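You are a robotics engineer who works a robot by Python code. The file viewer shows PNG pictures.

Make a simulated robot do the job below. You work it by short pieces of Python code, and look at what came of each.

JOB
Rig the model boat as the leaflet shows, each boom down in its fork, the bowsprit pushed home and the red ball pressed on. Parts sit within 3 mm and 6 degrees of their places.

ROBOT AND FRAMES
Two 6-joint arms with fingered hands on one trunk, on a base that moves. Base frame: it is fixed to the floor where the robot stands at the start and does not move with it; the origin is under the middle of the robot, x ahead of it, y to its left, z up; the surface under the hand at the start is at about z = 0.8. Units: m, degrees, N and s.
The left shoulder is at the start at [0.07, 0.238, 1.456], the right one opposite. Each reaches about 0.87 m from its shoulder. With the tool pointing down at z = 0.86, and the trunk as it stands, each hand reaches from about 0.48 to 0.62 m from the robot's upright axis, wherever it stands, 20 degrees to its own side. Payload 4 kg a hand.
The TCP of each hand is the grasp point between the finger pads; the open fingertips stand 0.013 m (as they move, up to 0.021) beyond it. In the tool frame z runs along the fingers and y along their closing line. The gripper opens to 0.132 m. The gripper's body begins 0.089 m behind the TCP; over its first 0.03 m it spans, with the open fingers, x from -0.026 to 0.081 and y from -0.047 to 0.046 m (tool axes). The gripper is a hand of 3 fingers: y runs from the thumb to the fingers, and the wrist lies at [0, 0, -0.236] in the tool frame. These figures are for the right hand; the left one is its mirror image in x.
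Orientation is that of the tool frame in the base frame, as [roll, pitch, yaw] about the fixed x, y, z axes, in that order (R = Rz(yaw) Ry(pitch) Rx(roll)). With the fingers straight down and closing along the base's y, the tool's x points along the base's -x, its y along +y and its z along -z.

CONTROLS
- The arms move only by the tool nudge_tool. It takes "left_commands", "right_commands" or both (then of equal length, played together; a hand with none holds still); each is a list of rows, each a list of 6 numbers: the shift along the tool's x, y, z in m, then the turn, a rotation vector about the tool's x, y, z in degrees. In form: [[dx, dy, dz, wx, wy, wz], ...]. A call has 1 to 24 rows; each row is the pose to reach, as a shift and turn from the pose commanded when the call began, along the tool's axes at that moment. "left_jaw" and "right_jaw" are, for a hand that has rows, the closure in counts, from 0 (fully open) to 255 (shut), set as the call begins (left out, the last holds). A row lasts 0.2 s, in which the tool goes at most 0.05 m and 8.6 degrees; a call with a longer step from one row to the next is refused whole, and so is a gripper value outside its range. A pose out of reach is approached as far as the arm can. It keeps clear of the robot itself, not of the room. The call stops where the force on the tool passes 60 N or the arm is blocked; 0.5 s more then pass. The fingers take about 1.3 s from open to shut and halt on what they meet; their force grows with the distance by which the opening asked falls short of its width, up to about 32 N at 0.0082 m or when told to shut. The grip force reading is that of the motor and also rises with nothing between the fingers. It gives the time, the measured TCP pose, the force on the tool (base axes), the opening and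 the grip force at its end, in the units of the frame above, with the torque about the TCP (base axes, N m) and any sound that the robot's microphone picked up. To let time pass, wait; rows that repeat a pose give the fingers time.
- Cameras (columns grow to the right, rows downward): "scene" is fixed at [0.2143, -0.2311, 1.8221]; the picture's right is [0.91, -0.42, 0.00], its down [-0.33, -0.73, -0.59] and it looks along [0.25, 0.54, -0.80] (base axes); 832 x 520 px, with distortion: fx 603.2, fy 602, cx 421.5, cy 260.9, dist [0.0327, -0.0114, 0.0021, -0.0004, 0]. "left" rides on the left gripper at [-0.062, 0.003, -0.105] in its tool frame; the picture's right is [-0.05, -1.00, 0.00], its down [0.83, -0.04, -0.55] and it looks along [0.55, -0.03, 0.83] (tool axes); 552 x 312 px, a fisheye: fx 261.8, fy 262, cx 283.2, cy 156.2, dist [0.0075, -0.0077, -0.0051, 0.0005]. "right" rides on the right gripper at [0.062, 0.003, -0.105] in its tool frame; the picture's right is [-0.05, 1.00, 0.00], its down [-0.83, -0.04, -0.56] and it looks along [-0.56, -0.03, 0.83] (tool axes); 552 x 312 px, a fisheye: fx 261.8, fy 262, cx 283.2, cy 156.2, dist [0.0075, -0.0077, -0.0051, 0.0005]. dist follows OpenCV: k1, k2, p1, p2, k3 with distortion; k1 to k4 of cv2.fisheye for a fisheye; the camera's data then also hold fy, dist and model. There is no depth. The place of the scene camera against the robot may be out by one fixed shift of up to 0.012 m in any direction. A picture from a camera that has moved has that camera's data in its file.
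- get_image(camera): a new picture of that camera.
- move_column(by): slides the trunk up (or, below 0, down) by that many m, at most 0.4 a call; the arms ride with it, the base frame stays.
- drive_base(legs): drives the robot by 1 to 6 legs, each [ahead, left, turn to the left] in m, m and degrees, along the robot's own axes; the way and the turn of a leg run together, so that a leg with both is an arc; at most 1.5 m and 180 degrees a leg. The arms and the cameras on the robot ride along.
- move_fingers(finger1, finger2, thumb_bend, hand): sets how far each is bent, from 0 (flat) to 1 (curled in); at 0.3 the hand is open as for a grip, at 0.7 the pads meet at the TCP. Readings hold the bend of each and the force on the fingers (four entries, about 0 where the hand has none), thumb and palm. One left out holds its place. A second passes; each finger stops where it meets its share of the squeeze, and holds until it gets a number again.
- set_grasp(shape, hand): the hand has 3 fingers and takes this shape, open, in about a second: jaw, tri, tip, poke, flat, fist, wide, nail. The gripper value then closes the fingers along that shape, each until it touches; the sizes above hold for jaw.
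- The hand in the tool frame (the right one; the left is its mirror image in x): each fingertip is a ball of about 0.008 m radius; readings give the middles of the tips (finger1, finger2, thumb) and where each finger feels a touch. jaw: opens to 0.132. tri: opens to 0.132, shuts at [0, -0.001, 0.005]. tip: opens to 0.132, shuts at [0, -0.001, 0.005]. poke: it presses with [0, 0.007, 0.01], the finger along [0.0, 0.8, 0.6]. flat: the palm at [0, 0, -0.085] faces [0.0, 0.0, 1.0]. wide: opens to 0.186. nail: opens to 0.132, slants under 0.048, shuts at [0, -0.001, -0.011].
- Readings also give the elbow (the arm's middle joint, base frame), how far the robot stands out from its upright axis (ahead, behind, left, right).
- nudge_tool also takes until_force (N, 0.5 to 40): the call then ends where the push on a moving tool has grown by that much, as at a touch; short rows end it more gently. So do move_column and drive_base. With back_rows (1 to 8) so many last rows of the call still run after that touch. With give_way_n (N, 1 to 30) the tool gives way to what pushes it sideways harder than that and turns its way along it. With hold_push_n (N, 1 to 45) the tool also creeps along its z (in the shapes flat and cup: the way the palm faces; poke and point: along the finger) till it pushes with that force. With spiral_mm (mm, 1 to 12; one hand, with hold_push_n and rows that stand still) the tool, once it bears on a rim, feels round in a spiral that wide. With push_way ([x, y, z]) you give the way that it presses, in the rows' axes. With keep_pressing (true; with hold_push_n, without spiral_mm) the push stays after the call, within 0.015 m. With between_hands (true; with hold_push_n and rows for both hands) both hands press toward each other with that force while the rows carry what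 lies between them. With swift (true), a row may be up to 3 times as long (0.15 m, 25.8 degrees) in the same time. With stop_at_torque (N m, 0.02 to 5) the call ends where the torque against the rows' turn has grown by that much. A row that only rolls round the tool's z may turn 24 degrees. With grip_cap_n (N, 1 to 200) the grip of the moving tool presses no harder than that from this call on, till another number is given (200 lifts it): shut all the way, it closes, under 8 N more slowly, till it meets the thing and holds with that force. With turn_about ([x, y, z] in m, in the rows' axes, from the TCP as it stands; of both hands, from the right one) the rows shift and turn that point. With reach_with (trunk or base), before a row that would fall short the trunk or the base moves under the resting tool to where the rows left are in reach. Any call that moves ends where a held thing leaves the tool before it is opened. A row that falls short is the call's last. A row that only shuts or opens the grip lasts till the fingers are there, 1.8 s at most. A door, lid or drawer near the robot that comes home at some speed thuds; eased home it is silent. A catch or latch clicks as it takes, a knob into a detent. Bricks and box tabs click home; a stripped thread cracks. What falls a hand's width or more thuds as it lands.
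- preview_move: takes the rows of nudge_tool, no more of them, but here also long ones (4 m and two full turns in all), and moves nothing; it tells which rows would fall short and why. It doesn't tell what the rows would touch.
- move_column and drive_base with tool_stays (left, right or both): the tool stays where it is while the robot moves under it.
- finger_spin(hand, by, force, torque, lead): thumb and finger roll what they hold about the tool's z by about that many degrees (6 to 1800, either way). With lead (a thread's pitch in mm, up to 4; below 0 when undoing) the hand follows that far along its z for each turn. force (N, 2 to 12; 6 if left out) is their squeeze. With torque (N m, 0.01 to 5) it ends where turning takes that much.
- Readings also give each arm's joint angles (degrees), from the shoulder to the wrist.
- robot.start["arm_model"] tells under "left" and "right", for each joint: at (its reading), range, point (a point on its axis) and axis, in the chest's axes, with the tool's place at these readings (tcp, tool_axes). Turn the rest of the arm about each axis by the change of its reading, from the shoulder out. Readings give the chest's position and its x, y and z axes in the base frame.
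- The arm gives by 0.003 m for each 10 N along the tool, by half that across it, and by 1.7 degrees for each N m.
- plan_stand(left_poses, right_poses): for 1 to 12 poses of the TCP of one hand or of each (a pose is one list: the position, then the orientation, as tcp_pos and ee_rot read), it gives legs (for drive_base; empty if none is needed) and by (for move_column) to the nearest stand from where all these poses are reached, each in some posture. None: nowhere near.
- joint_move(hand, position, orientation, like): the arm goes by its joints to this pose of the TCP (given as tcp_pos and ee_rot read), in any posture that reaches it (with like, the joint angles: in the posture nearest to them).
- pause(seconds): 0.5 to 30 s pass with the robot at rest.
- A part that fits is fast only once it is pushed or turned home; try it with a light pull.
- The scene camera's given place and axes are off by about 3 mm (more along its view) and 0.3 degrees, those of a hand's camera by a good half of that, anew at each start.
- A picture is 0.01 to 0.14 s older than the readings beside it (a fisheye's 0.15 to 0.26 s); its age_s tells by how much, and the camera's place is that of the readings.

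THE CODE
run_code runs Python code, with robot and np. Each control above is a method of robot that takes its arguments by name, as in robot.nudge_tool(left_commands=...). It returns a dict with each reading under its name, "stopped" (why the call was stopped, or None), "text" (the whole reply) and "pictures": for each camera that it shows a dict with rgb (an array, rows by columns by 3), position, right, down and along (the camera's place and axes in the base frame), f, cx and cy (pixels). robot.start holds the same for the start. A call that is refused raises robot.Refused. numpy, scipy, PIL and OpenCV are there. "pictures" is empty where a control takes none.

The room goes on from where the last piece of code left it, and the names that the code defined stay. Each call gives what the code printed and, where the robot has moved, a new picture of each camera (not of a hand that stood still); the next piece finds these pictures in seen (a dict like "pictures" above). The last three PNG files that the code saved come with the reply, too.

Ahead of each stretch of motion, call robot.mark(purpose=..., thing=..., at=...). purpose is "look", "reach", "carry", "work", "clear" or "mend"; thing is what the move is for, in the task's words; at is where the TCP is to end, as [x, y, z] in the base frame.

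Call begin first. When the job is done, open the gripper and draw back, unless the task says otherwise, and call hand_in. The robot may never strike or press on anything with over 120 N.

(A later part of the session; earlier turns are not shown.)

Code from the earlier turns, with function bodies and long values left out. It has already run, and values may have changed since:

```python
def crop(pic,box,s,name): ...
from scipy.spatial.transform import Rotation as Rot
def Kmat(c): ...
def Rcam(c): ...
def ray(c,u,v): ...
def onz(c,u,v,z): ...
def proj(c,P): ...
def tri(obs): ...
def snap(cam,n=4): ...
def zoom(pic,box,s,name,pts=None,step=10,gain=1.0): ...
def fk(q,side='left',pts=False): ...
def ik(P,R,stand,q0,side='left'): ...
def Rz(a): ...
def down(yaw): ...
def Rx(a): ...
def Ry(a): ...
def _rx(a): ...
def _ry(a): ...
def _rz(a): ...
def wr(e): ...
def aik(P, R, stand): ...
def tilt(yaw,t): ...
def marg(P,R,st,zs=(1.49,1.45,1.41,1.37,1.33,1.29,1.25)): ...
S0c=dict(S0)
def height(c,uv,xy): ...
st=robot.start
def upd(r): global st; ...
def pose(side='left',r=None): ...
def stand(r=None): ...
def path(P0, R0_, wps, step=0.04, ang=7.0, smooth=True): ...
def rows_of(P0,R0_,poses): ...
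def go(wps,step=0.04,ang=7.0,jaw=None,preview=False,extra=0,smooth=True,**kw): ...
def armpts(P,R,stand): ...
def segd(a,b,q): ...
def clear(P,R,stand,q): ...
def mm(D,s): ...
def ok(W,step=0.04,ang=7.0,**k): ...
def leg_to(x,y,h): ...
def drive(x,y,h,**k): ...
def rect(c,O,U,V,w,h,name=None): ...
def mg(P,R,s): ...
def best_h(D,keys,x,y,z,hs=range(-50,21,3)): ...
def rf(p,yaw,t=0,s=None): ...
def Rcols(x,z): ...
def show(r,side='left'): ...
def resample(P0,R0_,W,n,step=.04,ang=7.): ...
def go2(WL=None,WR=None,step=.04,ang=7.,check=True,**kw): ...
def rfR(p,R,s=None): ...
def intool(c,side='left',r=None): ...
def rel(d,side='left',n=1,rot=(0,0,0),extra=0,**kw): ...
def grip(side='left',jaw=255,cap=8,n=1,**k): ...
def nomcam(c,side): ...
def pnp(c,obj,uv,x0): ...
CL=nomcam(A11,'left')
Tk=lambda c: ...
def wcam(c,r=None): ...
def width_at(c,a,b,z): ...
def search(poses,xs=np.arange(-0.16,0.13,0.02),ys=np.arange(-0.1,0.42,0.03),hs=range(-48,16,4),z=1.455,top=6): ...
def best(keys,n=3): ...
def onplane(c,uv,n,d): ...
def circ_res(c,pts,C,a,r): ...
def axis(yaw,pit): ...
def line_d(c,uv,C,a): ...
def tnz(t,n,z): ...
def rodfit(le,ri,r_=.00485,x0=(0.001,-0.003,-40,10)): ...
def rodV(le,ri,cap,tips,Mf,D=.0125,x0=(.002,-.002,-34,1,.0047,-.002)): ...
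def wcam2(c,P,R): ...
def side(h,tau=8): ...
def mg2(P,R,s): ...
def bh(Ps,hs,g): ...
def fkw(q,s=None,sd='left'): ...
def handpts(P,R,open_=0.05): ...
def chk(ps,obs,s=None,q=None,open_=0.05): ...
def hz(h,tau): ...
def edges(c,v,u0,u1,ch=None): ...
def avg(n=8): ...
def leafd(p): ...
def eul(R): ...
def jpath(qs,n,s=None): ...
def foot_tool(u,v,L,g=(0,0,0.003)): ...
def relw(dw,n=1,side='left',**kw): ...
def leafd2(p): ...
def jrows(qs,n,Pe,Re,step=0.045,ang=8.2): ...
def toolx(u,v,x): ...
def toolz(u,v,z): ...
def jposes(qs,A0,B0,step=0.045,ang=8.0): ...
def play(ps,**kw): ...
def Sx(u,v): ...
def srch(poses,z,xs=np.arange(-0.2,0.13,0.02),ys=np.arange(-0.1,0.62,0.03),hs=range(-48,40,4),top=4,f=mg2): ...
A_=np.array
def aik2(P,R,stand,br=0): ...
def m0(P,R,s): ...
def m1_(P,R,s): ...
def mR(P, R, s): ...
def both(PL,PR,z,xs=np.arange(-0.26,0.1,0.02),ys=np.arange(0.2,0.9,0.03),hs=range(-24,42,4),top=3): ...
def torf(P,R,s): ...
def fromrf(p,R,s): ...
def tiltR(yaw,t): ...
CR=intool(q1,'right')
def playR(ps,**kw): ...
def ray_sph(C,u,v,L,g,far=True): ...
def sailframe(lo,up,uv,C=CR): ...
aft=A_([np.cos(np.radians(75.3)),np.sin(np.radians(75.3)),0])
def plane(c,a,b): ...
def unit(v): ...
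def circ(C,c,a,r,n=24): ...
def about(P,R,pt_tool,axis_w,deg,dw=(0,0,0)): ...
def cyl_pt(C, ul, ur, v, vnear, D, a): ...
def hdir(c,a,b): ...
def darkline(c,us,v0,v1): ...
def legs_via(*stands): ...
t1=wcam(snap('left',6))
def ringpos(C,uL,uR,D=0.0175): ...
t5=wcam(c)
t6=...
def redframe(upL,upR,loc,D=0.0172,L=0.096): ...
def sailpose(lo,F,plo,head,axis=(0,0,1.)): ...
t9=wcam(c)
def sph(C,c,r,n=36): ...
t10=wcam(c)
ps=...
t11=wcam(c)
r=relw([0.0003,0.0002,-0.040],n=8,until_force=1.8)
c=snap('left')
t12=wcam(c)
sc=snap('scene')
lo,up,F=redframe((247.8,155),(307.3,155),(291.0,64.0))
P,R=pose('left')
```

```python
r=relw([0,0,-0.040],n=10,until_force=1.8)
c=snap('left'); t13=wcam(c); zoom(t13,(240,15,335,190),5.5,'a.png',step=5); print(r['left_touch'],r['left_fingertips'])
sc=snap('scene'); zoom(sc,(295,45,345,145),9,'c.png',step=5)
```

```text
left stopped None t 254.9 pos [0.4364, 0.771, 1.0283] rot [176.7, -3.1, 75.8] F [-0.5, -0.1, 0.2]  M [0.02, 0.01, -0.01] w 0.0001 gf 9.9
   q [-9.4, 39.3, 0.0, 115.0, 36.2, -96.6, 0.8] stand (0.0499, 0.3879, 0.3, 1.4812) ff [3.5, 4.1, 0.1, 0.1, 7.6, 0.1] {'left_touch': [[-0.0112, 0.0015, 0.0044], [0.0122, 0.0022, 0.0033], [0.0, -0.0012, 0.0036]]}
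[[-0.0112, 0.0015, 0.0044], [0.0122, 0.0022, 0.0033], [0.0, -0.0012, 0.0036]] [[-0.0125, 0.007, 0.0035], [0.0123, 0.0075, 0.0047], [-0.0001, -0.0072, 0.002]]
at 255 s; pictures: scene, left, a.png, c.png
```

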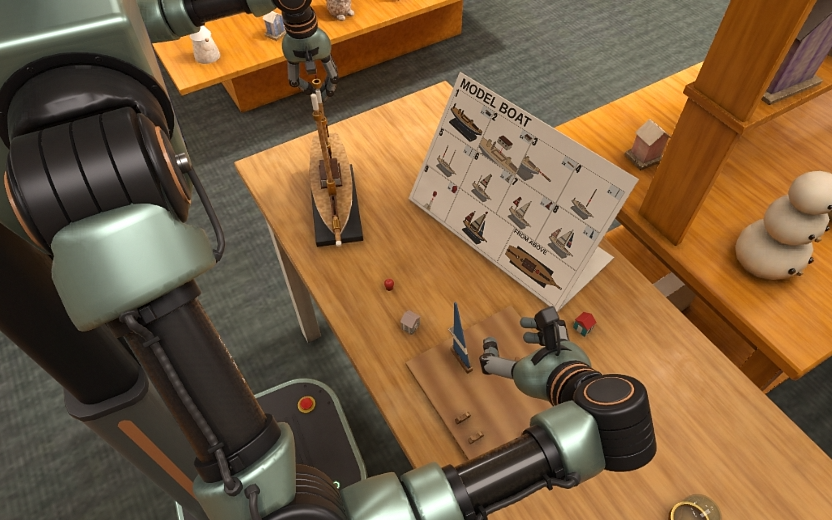

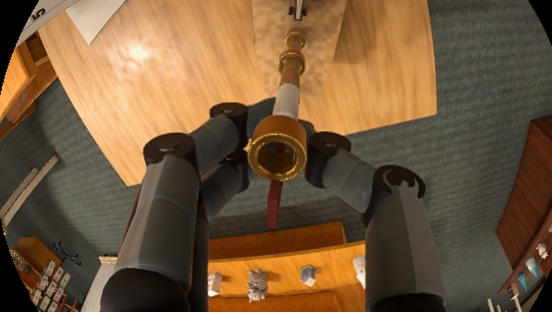

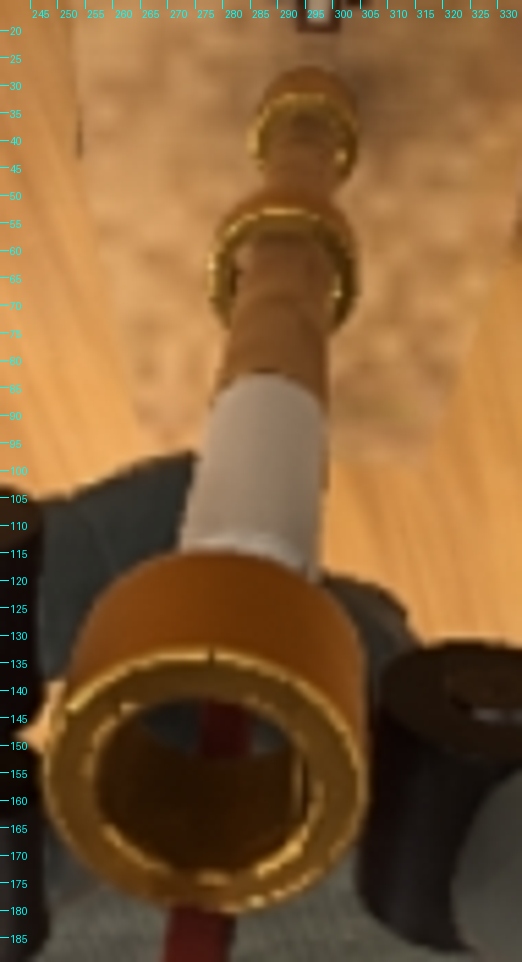

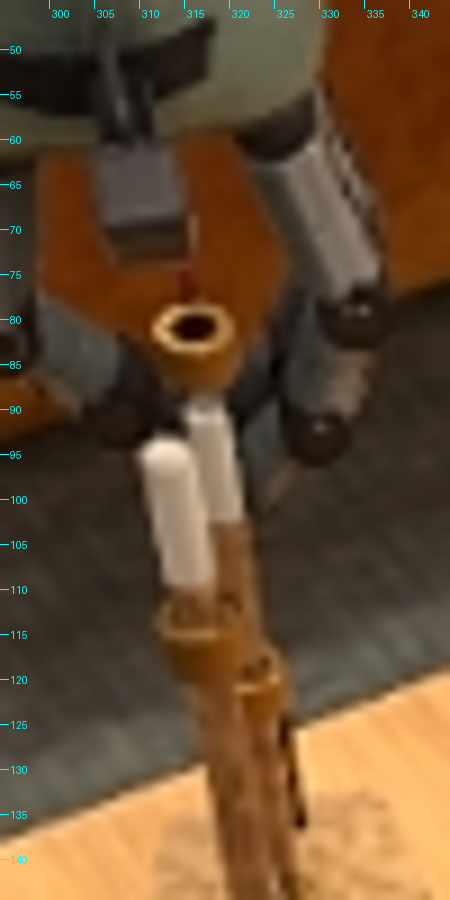

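```python
lo,up,F=redframe((247.6,155),(307.0,155),(291.0,64.0)); P,R=pose('left'); a=F[:,2]; print(lo,up,'axis',R@a,'lo',P+R@lo,'up',P+R@up)
zt=1.049; hh=(zt-(P+R@lo)[2]); c0=lo+a*hh; print(hh,c0)
pts_=[circ(CL,c0,a,0.0036,36),circ(CL,c0-a*0.0014,a,0.005,36),circ(CL,c0-a*0.028,a,0.005,36)]
zoom(t13,(255,70,315,140),13,'a.png',step=5,pts=np.vstack(pts_))
for uL,uR in [((272.3,113),(297.5,117)),((277.3,90),(299,93))]:
    m=ringpos(CL,uL,uR,0.010); print(m,F.T@(m-lo))
print('socket',onz(t13,295,39,0.911))
```

```text
[-0.0237 -0.0029  0.0549] [-0.0198  0.0033 -0.0408] axis [ 0.0035 -0.0149  0.9999] lo [0.4316 0.7509 0.9721] up [0.4319 0.7494 1.0681]
0.07689766848510327 [-0.0206  0.0021 -0.0218]
[-0.0188  0.0009 -0.0105] [0.0023 0.0005 0.0657]
[-0.0215 -0.0005  0.0097] [0.0004 0.0006 0.0454]
socket [0.4297 0.7471 0.911 ]
at 255 s; pictures: a.png
```

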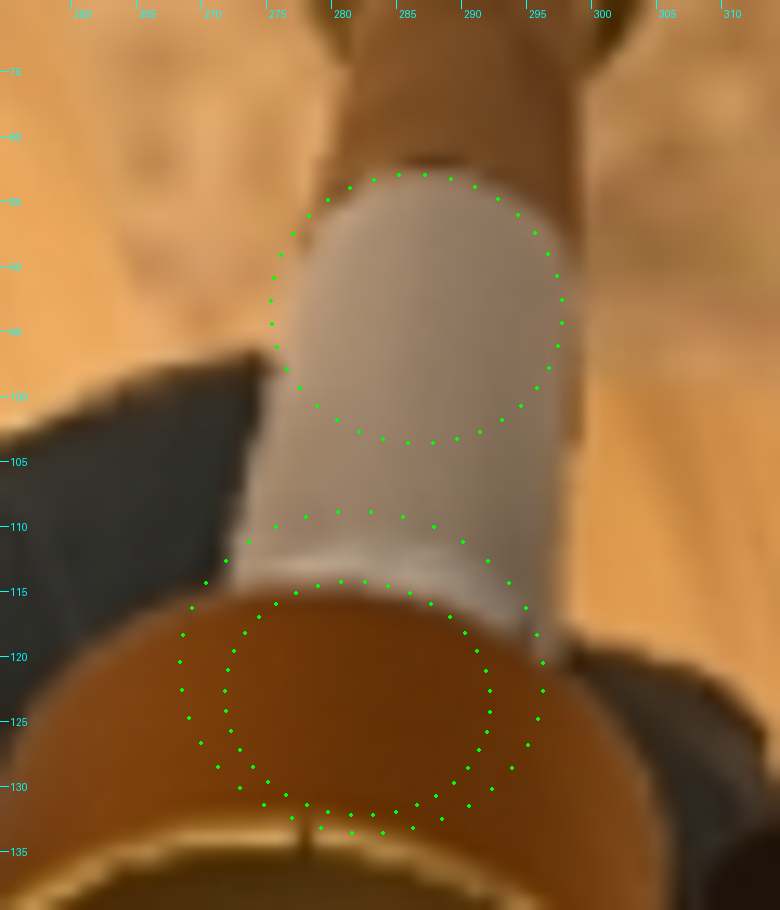

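```python
P,R=pose('left')
ps=[(P+A_([-0.0006*min(1,(i+1)/3),0,-d]),R) for i,d in enumerate([0.003,0.0055,0.007,0.0085,0.010,0.0115,0.013,0.015,0.018,0.021])]
r=play(ps,until_force=1.8)
c=snap('left'); t14=wcam(c); zoom(t14,(230,5,345,200),5,'a.png',step=5); print(r['left_touch'],r['left_fingertips'])
sc=snap('scene'); zoom(sc,(295,55,345,155),9,'c.png',step=5)
```

```text
left stopped None t 257.3 pos [0.4347, 0.7697, 1.0094] rot [176.7, -3.1, 75.8] F [0.3, 0.0, -0.7]  M [-0.02, -0.01, 0.0] w 0.0001 gf 9.3
   q [-10.0, 36.4, 0.0, 112.6, 33.2, -94.8, -1.5] stand (0.0499, 0.3879, 0.3, 1.4812) ff [3.6, 4.1, 0.0, 0.1, 7.7, 0.0] {'left_touch': [[-0.0108, 0.0018, 0.0043], [0.0116, 0.0024, 0.0041], [0.0002, -0.0005, 0.0041]]}
[[-0.0108, 0.0018, 0.0043], [0.0116, 0.0024, 0.0041], [0.0002, -0.0005, 0.0041]] [[-0.0125, 0.007, 0.0035], [0.0123, 0.0075, 0.0047], [-0.0001, -0.0072, 0.002]]
at 257 s; pictures: scene, left, a.png, c.png
```

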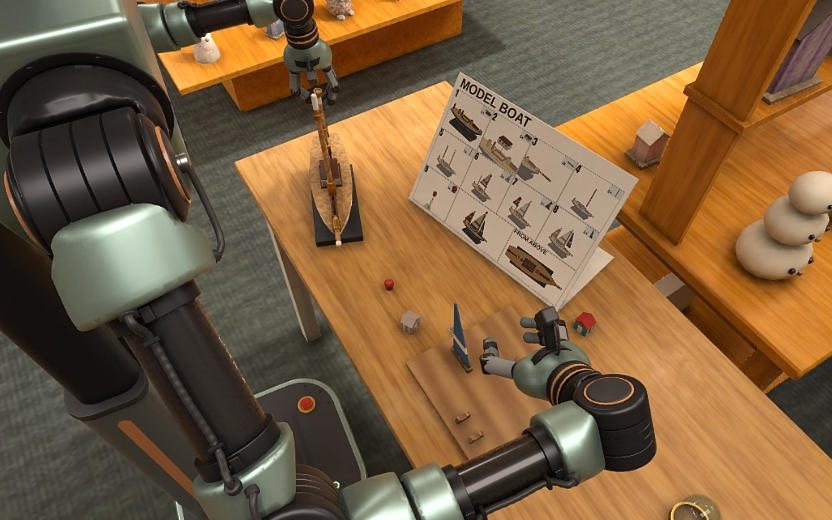

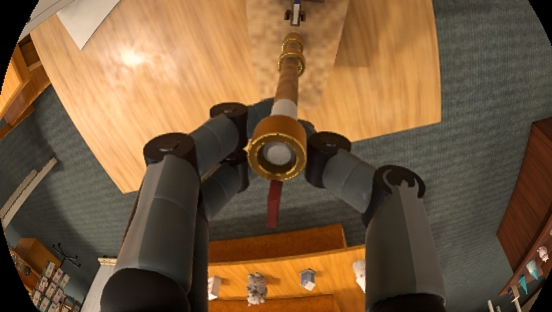

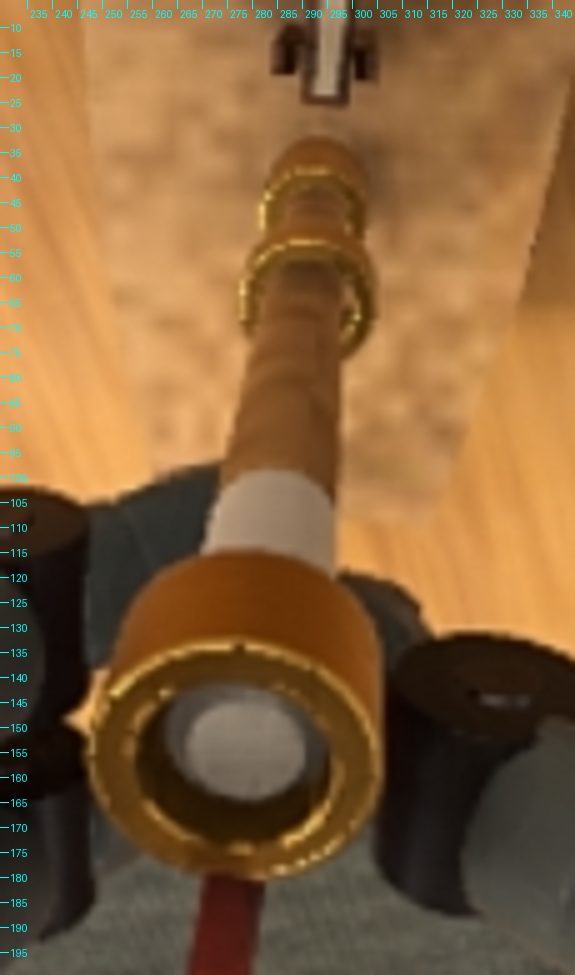

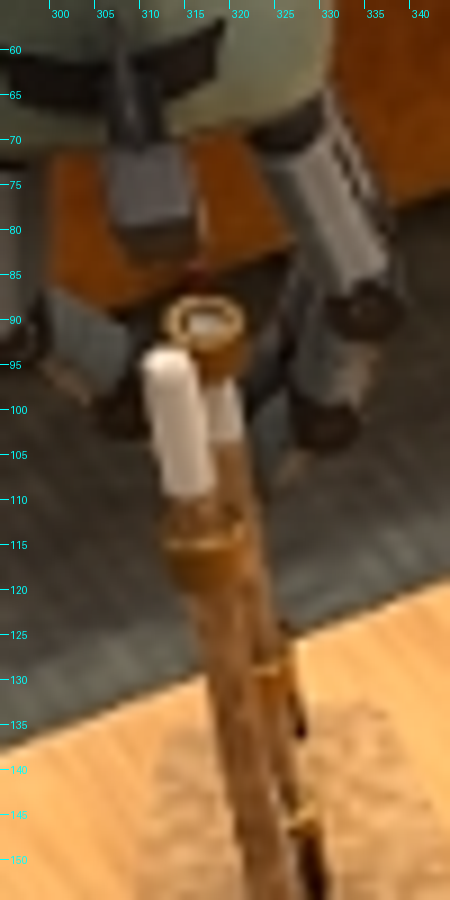

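```python
zoom(t14,(250,170,300,240),12,'a.png',step=5)
fk10=(onz(t10,287.7,66.3,0.921)+onz(t10,296.5,66.0,0.921))/2; s10=onz(t10,294.4,28.3,0.911); d=fk10-s10; print(fk10,s10,np.degrees(np.arctan2(d[1],d[0])),np.hypot(*d[:2]))
print('t6 fork foot',onz(t6,310.2,64.8,0.895),onz(t6,318.6,65.5,0.895))
print('tri posts',tri([(t6,312.9,71.3),(t10,287.7,66.3)]),tri([(t6,322.7,72),(t10,296.5,66)]),tri([(t6,318.7,27.3),(t10,294.4,28.3)]))
lo,up,F=redframe((247.2,155),(306.6,155),(290.8,64.2)); P,R=pose('left'); a=F[:,2]; o=A_(CL['position'])
for uv in [(273.7,200),(271.2,227)]:
    d=ray(CL,*uv); p0=up+0.011*a; p=o+d*((p0-o)@a)/(d@a); v=R@(p-p0); print(F.T@(p-p0),np.degrees(np.arctan2(v[1],v[0])))
zoom(t12,(275,60,310,120),14,'b.png',step=5,gain=1.5); zoom(t9,(275,60,310,120),14,'c.png',step=5,gain=1.5)
```

```text
[0.4415 0.793  0.921 ] [0.4311 0.7504 0.911 ] 76.34323982241867 0.04383168224673556
t6 fork foot [0.4515 0.7969 0.895 ] [0.4405 0.7999 0.895 ]
tri posts (array([0.4496, 0.8062, 0.8837]), [array([-1. , -1.9]), array([1., 2.])]) (array([0.4373, 0.8063, 0.8925]), [array([-1.3, -2.7]), array([1.3, 2.9])]) (array([0.4322, 0.7495, 0.9051]), [array([0.9, 1.3]), array([-0.9, -1.4])])
[0.0074 0.0003 0.    ] 78.42010925364355
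[ 0.0194 -0.0001  0.    ] 75.45913979546934
at 257 s; pictures: a.png, b.png, c.png
```

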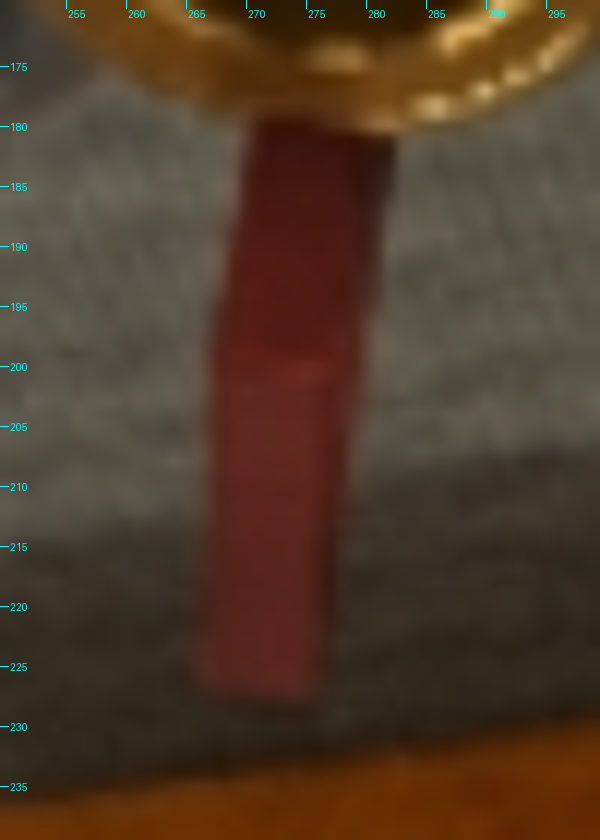

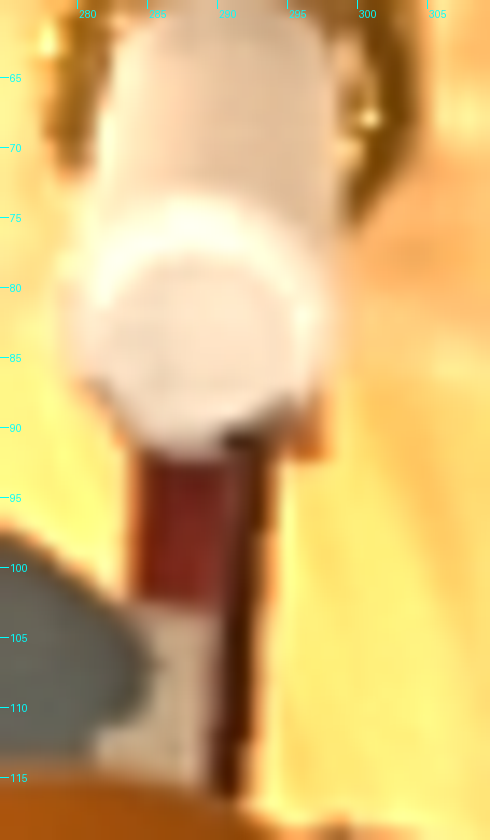

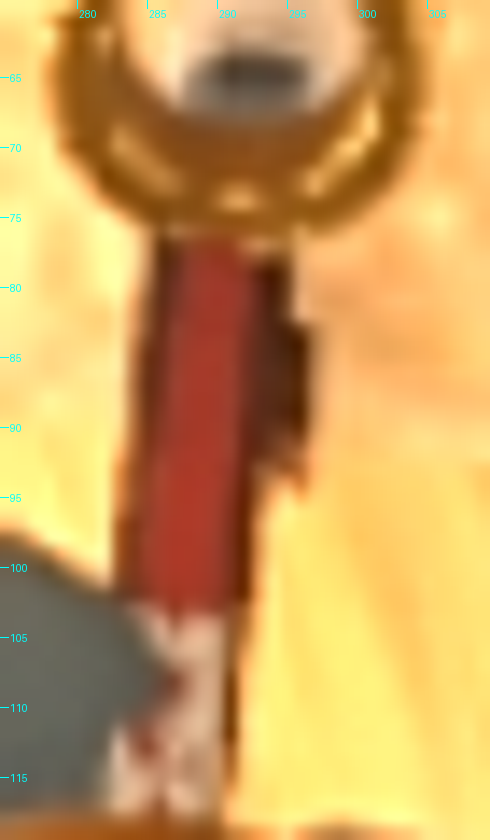

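```python
def boomy(uv,lo,F,dz=-0.005):
    a=F[:,2]; o=A_(CL['position']); d=ray(CL,*uv); p0=lo+dz*a; p=o+d*((p0-o)@a)/(d@a); return F.T@(p-p0)
l12,u12,F12=redframe((247.8,155),(307.3,155),(291.0,64.0))
for uv in [(294.0,95),(293.0,105),(291.9,116)]: print('t12',boomy(uv,l12,F12))
l9,u9,F9=redframe((251.8,158.5),(311.3,158.5),(291.8,63.7))
for uv in [(295.3,79),(284.6,79),(292.7,100),(282.6,98),(291.1,115)]: print('t9',boomy(uv,l9,F9))
P,R=pose('left'); f=R@F[:,0]; print('sail frame heading',np.degrees(np.arctan2(f[1],f[0])), R@F[:,2])
# boat heading from the present picture: main fork centre and mizzen socket
mf=(onz(t14,286.3,15,0.921)+onz(t14,302.5,16,0.921))/2; ms=onz(t14,292.3,47,0.911); print(mf,ms,np.degrees(np.arctan2(*(ms-mf)[1::-1])))
print(hdir(t14,(247.5,60),(257,95)),hdir(t14,(336,55),(322,100)))
```

```text
t12 [0.0227 0.0033 0.    ]
t12 [0.0301 0.0031 0.    ]
t12 [0.0386 0.0029 0.    ]
t9 [0.0117 0.0029 0.    ]
t9 [ 0.0122 -0.004   0.    ]
t9 [ 0.0268  0.0022 -0.    ]
t9 [ 0.0258 -0.0046 -0.    ]
t9 [0.0382 0.0019 0.    ]
sail frame heading 75.81588647307238 [ 0.0032 -0.0162  0.9999]
[0.4236 0.7233 0.921 ] [0.4301 0.7482 0.911 ] 75.440363507197
90.35056175696127 66.58922526420503
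at 257 s; pictures: none, as the robot has not moved
```

```python
P,R=pose('left')
dz=[0.004,0.008,0.012,0.016,0.019,0.021,0.023,0.025,0.027,0.029,0.0305,0.032,0.0335,0.035,0.0365,0.038]
ps=[about(P,R,lo,(0,0,1),0.6*min(1,d/0.016),(0,0,-d)) for d in dz]
r=play(ps,until_force=2.2)
c=snap('left'); t15=wcam(c); zoom(t15,(230,0,345,260),3.8,'a.png',step=10); print(r['left_touch'],r['left_fingertips'])
sc=snap('scene'); zoom(sc,(295,70,355,170),9,'c.png',step=5)
```

```text
left stopped stopped in row 16 (left hand): the force on the tool changed by as much as was asked; the commanded pose now lies on the row's line, as far along as the tool got t 261.2 pos [0.4359, 0.7701, 0.9708] rot [176.8, -3.1, 76.4] F [0.3, 0.0, 0.1]  M [-0.03, 0.01, 0.03] w 0.0002 gf 9.9
   q [-10.2, 31.8, 0.0, 107.0, 28.6, -90.7, -5.3] stand (0.0499, 0.3879, 0.3, 1.4812) ff [4.3, 3.7, 0.1, 0.0, 8.3, 0.1] {'left_touch': [[-0.0104, 0.0019, 0.0042], [0.0122, 0.0024, 0.0041], [0.0, -0.0011, 0.0036]]}
[[-0.0104, 0.0019, 0.0042], [0.0122, 0.0024, 0.0041], [0.0, -0.0011, 0.0036]] [[-0.0125, 0.007, 0.0035], [0.012, 0.0071, 0.0035], [-0.0001, -0.0072, 0.002]]
at 261 s; pictures: scene, left, a.png, c.png
```

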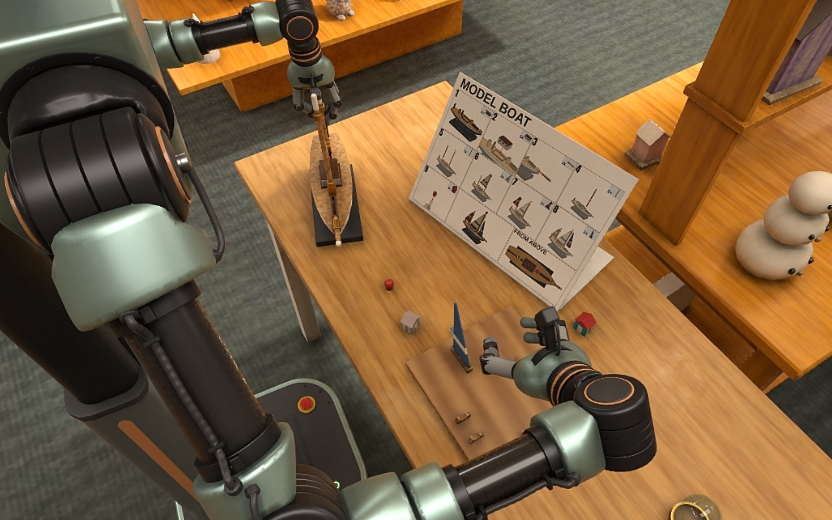

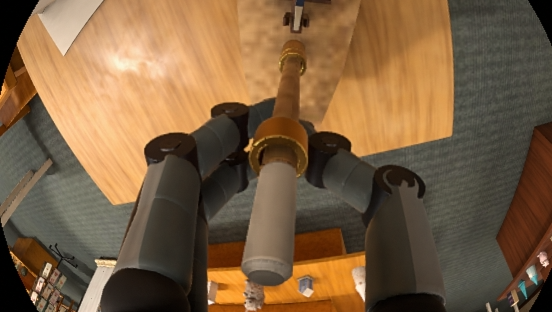

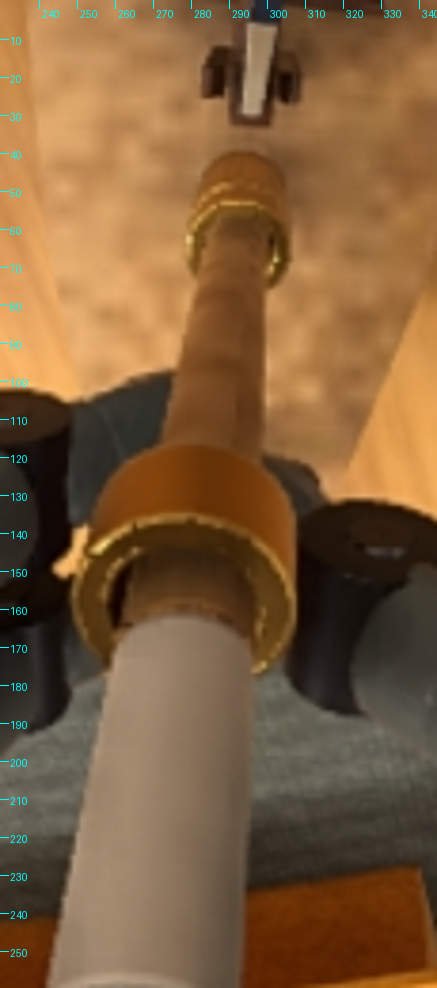

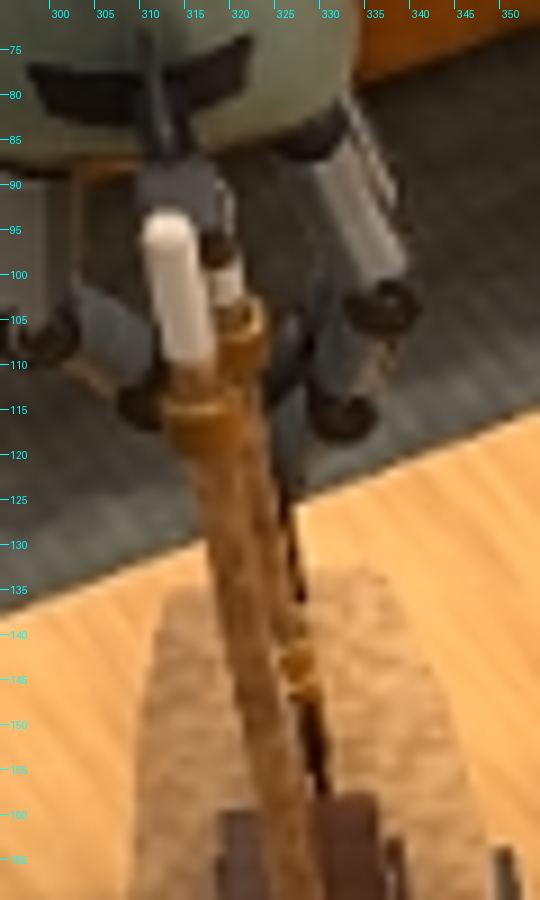

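```python
cr=snap('right'); sc=snap('scene')
P,R=pose('right'); print(P,Rot.from_matrix(R).as_euler('xyz',degrees=True), cr['position'], P+R@CR['position'])
def wcamR(c):
    P,R=pose('right'); d=dict(CR,rgb=c['rgb']); d['position']=P+R@CR['position']
    for k in('right','down','along'): d[k]=R@CR[k]
    return d
j1=wcamR(cr)
zoom(j1,(230,25,320,165),7,'a.png',step=10); zoom(sc,(435,290,490,385),10,'b.png',step=5)
zoom(sc,(455,170,590,295),7,'c.png',step=10)
```

```text
[0.4858 0.0788 1.0996] [179.9 -52.2  87.2] [0.4857 0.0337 1.2112] [0.485  0.0349 1.2129]
at 261 s; pictures: a.png, b.png, c.png
```

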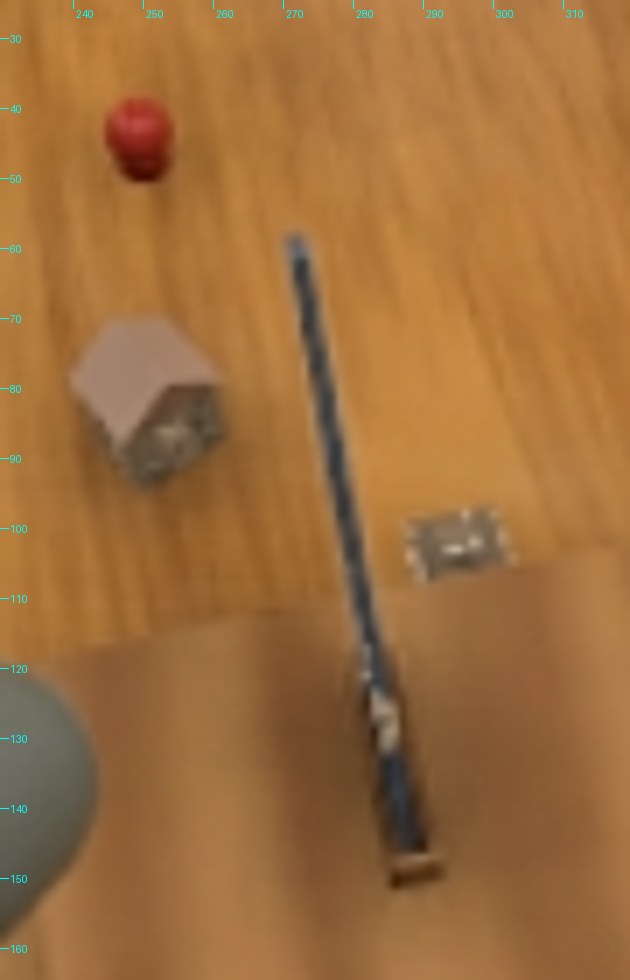

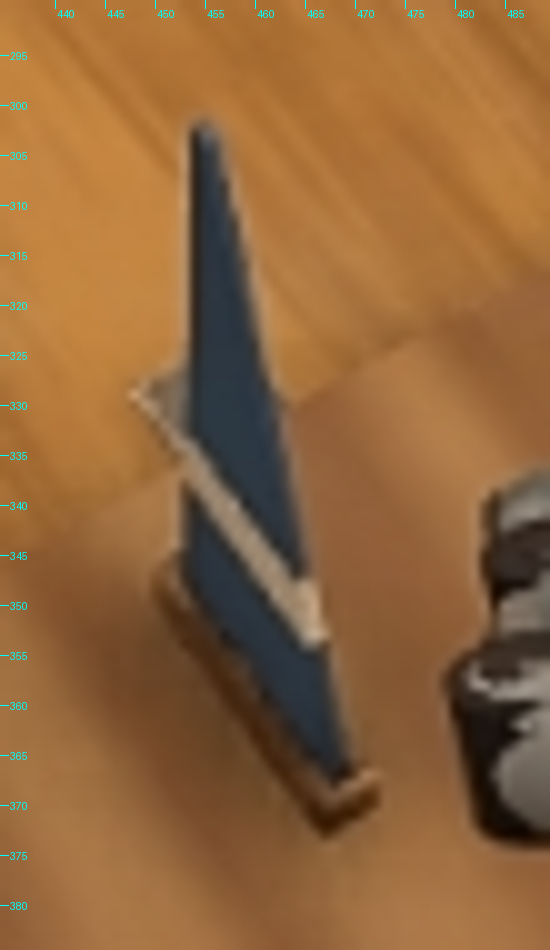

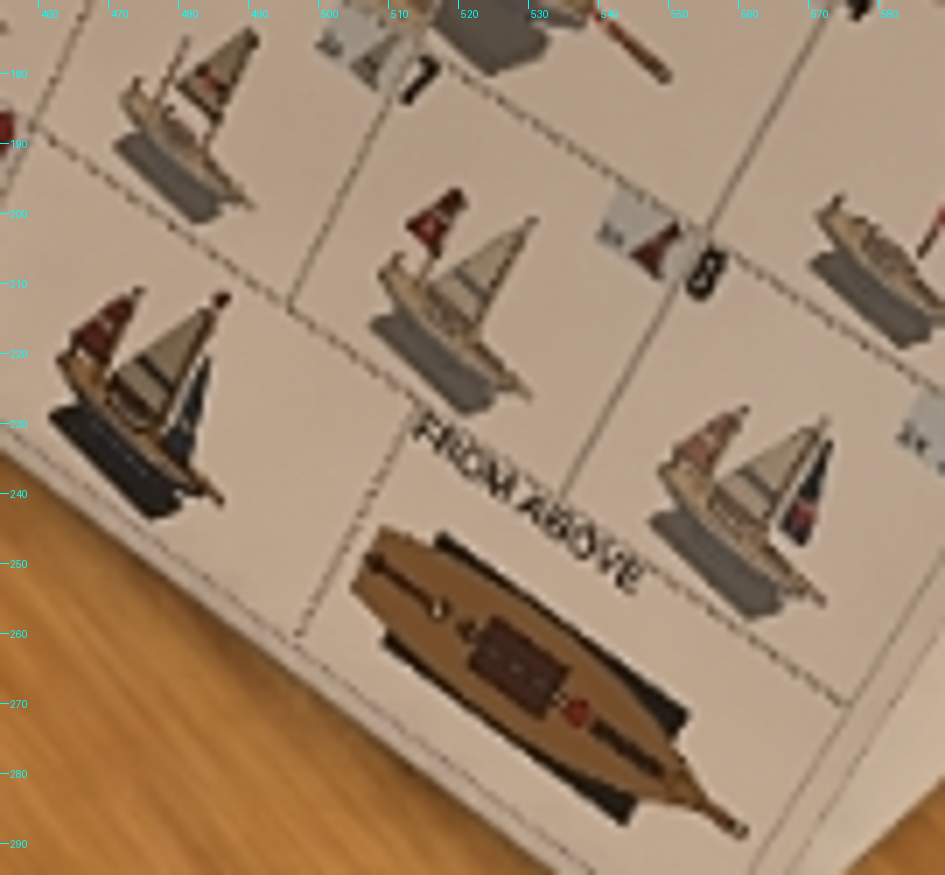

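```python
T=tri([(j1,272,59.7),Sx(455,302.6)]); Fo=tri([(j1,288.3,146.3),Sx(468.6,367.3)]); s1=tri([(j1,283.8,123.5),Sx(465.3,347.7)]); s2=tri([(j1,285.3,132),Sx(466.2,353.7)])
print(T,Fo,s1,s2,sep='\n')
print('ball',tri([(j1,249.3,43.3),Sx(389.2,283.7)]))
zoom(sc,(375,270,405,300),20,'a.png',step=5)
# jib plane through T and Fo, vertical
d=unit(np.r_[(T[0]-Fo[0])[:2],0]); n=np.cross(d,[0,0,1.]); print('heading',np.degrees(np.arctan2(d[1],d[0])))
def onplane(c,u,v,p0,n):
    r=ray(c,u,v); o=A_(c['position']); return o+r*((p0-o)@n)/(r@n)
for nm,uv in dict(top_aft=(454.2,301.8),top_fwd=(456,303.8),aft_foot=(452.7,346),aft_stripe=(453.4,333),front=(468.6,367.3)).items():
    p=onplane(*Sx(*uv),Fo[0],n); print(nm,p,(p-Fo[0])@d)
print(hdir(j1,(272,59.7),(288.3,146.3)))
```

```text
(array([0.4786, 0.2242, 0.9863]), [array([-0.3,  0.5]), array([ 0.1, -0.4])])
(array([0.4899, 0.1781, 0.8297]), [array([0.3, 1.4]), array([-0.6, -1.1])])
(array([0.4854, 0.1894, 0.8889]), [array([-0.1,  1.7]), array([-0.4, -1.3])])
(array([0.4867, 0.1858, 0.8701]), [array([0.1, 1. ]), array([-0.3, -0.8])])
ball (array([0.4316, 0.4035, 0.8298]), [array([-0.5,  0.8]), array([ 0.3, -0.9])])
heading 103.69529852448692
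top_aft [0.4781 0.2263 0.985 ] 0.04954843490651293
top_fwd [0.4792 0.2218 0.9846] 0.04498162192164477
aft_foot [0.4796 0.2203 0.8419] 0.04344607699301267
aft_stripe [0.4793 0.2216 0.8881] 0.044734981327729885
front [0.4903 0.1764 0.8281] -0.0018315863068922235
94.83236325113633
at 261 s; pictures: a.png
```

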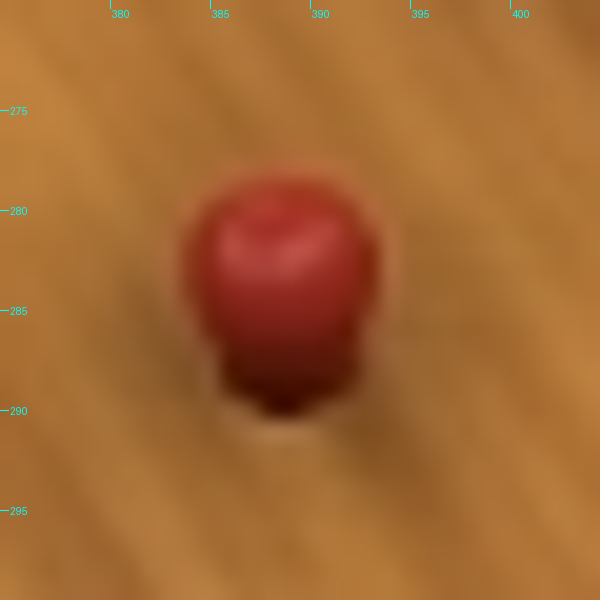

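```python
print('holder edge',hdir(S0c,(467+2.5,373+4.5),(449.6+2.5,348+4.5)))
h=np.radians(96.7); d=A_([np.cos(h),np.sin(h),0]); n=unit(np.cross(d,T[0]-Fo[0])); print(n)
for nm,uv in dict(top_aft=(454.2,301.8),top_fwd=(456,303.8),aft_foot=(452.7,346),aft_stripe=(453.4,333),front=(468.6,367.3),stripe_f=(465.3,347.7)).items():
    p=onplane(*Sx(*uv),Fo[0]-n*0.0,n); print(nm,p,(p-Fo[0])@d)
print('holder',onz(*Sx(467,373),0.81),onz(*Sx(449.6,348),0.81))
zoom(t5,(270,190,310,312),7,'a.png',step=5); zoom(t1,(250,135,290,265),7,'b.png',step=5)
# the boat's slot in the scene
zoom(sc,(315,165,365,250),11,'c.png',step=5)
```

```text
holder edge 96.10926593891352
[0.9925 0.1166 0.0368]
top_aft [0.4784 0.2268 0.9841] 0.049625409729028354
top_fwd [0.479  0.2215 0.9852] 0.044316684517735544
aft_foot [0.4842 0.2279 0.8253] 0.05010948452518964
aft_stripe [0.4824 0.2267 0.8774] 0.04914507340586951
front [0.4901 0.1761 0.8286] -0.002025984272228607
stripe_f [0.4866 0.1894 0.8832] 0.011585587978684404
holder [0.4876 0.1748 0.81  ] [0.4813 0.2336 0.81  ]
at 261 s; pictures: a.png, b.png, c.png
```

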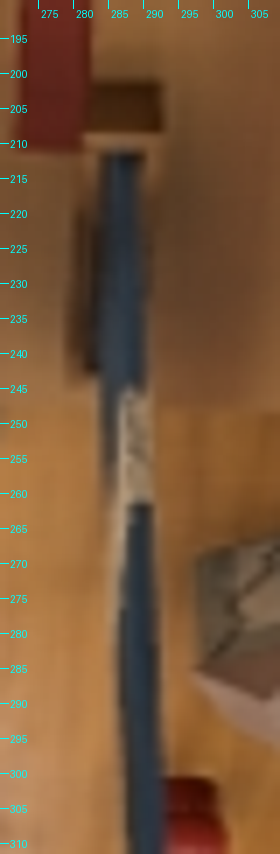

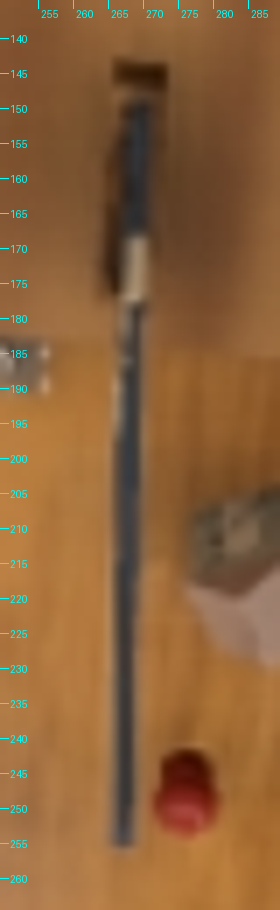

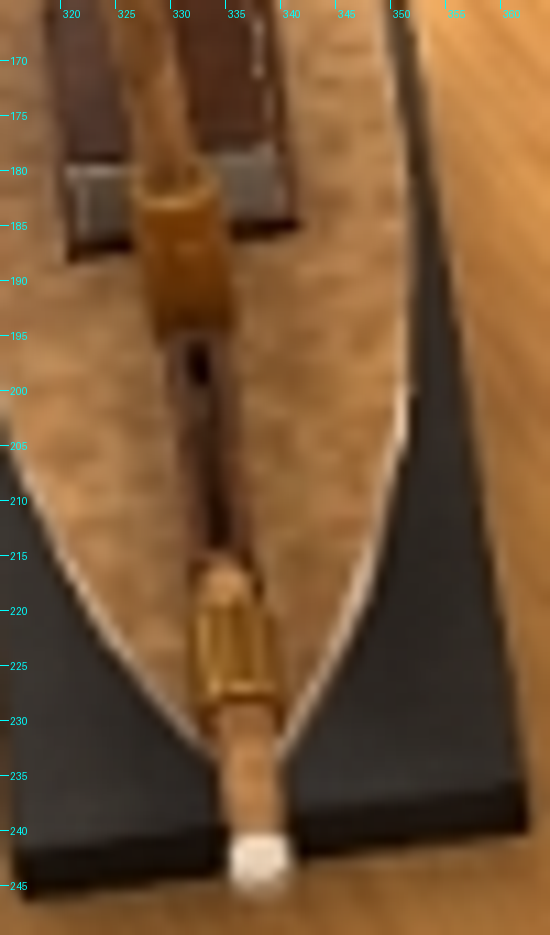

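```python
hj=96.5; dj=A_([np.cos(np.radians(hj)),np.sin(np.radians(hj)),0])
Rj=tilt(hj,45); tipc=A_([0.4899,0.1781,0.885])+dj*0.031+A_([-0.002,0,0]); Pj=tipc-Rj[:,2]*0.004; print(Pj)
PL,RL=pose('left'); PR,RR=pose('right')
WL=[(PL+[0,0,0.05],RL),(PL+A_([0,0,0.115])+aft*0.022,RL)]
WR=[(Pj-Rj[:,2]*0.07+[0,0,0.01],Rj),(Pj,Rj)]
psR=path(PR,RR,WR,0.025,5); print(len(psR),robot.preview_move(right_commands=rows_of(PR,RR,psR))['text'])
robot.mark(purpose='clear',thing='red sail',at=WL[-1][0].tolist())
r=grip('left',180,200)
c=snap('left'); t16=wcam(c); zoom(t16,(230,0,345,260),3.8,'a.png',step=10)
```

```text
[0.4847 0.2061 0.8878]
10 every row is in reach
right fingertips at the last pose, as now bent (base frame): [[0.51, 0.222, 0.893], [0.512, 0.205, 0.876], [0.456, 0.206, 0.885]]
left stopped None t 262.9 pos [0.4357, 0.7701, 0.9708] rot [176.8, -3.1, 76.4] F [0.0, 0.2, 0.5] [-0.29, 0.22, -0.07] M [-0.02, 0.0, 0.03] w 0.0392 gf 0.1
   q [-10.2, 31.8, 0.0, 107.0, 28.5, -90.7, -5.3] stand (0.0499, 0.3879, 0.3, 1.4812) ff [0.0, 0.1, 0.0, 0.0, 0.0, 0.0] {}
   tips [[-0.0117, 0.0267, 0.0052], [0.0124, 0.0276, 0.0056], [0.0004, -0.0283, 0.0042]]
at 263 s; pictures: scene, left, a.png
```

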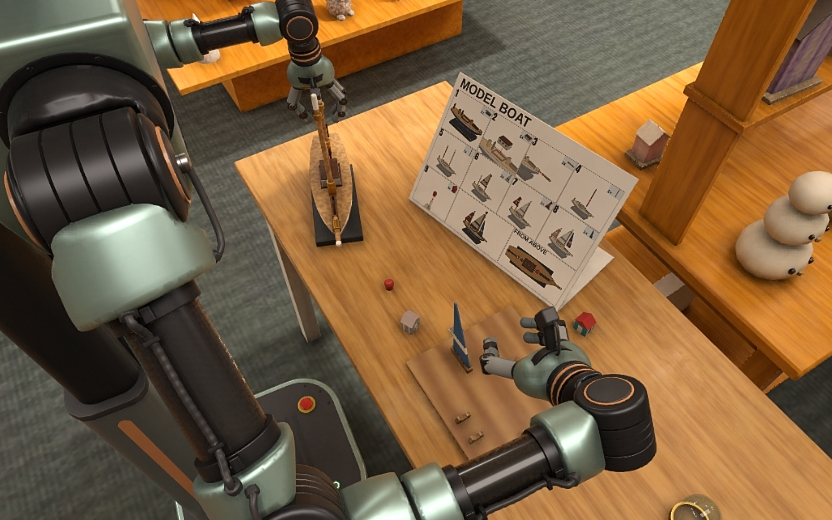

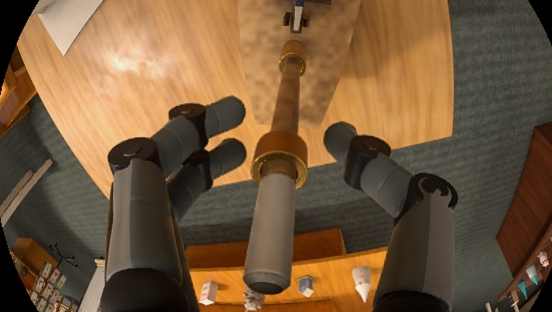

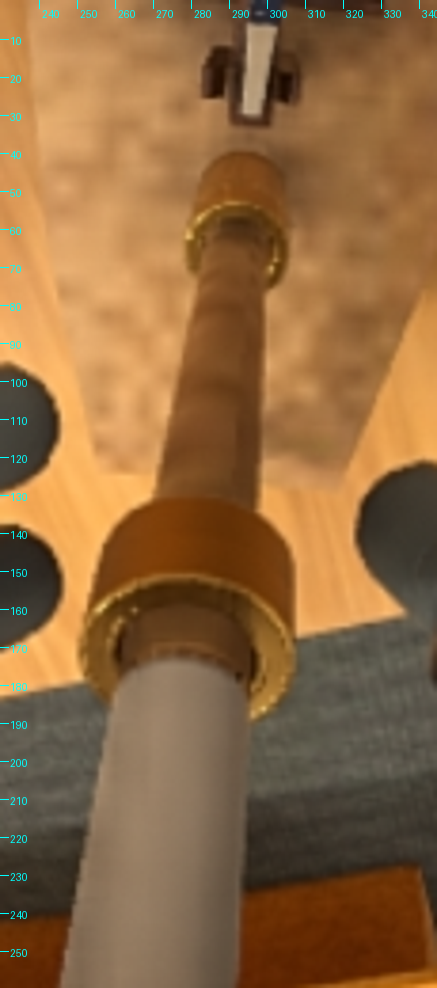

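```python
robot.mark(purpose='reach',thing='blue jib',at=Pj.tolist())
r=go2(WL=WL,WR=WR,step=0.025,ang=5)
c=snap('left'); t17=wcam(c); zoom(t17,(250,0,345,130),7,'a.png',step=10)
j2=wcamR(snap('right')); zoom(j2,(200,0,370,290),3.4,'b.png',step=10)
sc=snap('scene'); zoom(sc,(425,290,505,385),10,'c.png',step=5); print(r['right_fingertips'])
```

```text
left stopped None t 265.5 pos [0.4427, 0.7918, 1.0852] rot [176.8, -3.1, 76.4] F [0.2, -0.3, 0.1]  M [-0.03, 0.01, -0.01] w 0.0392 gf 0.1
   q [-7.6, 52.7, 0.0, 118.7, 49.5, -97.1, 8.2] stand (0.0499, 0.3879, 0.3, 1.4816) ff [0.0, 0.0, 0.1, 0.1, 0.0, 0.0] {}
right stopped None t 265.5 pos [0.4836, 0.209, 0.888] rot [-179.9, -44.9, 96.4] F [0.5, 0.5, -0.3]  M [0.0, 0.01, 0.0] w 0.0382 gf 0.1
   q [10.4, 12.7, 0.0, 61.2, 56.8, -86.1, -21.3] stand (0.0499, 0.3879, 0.3, 1.4816) ff [0.0, 0.0, 0.0, 0.1, 0.0, 0.1] {}
[[0.012, 0.027, 0.0052], [-0.0123, 0.0272, 0.0057], [-0.0005, -0.0285, 0.0048]]
at 266 s; pictures: scene, right, left, a.png, b.png, c.png
```

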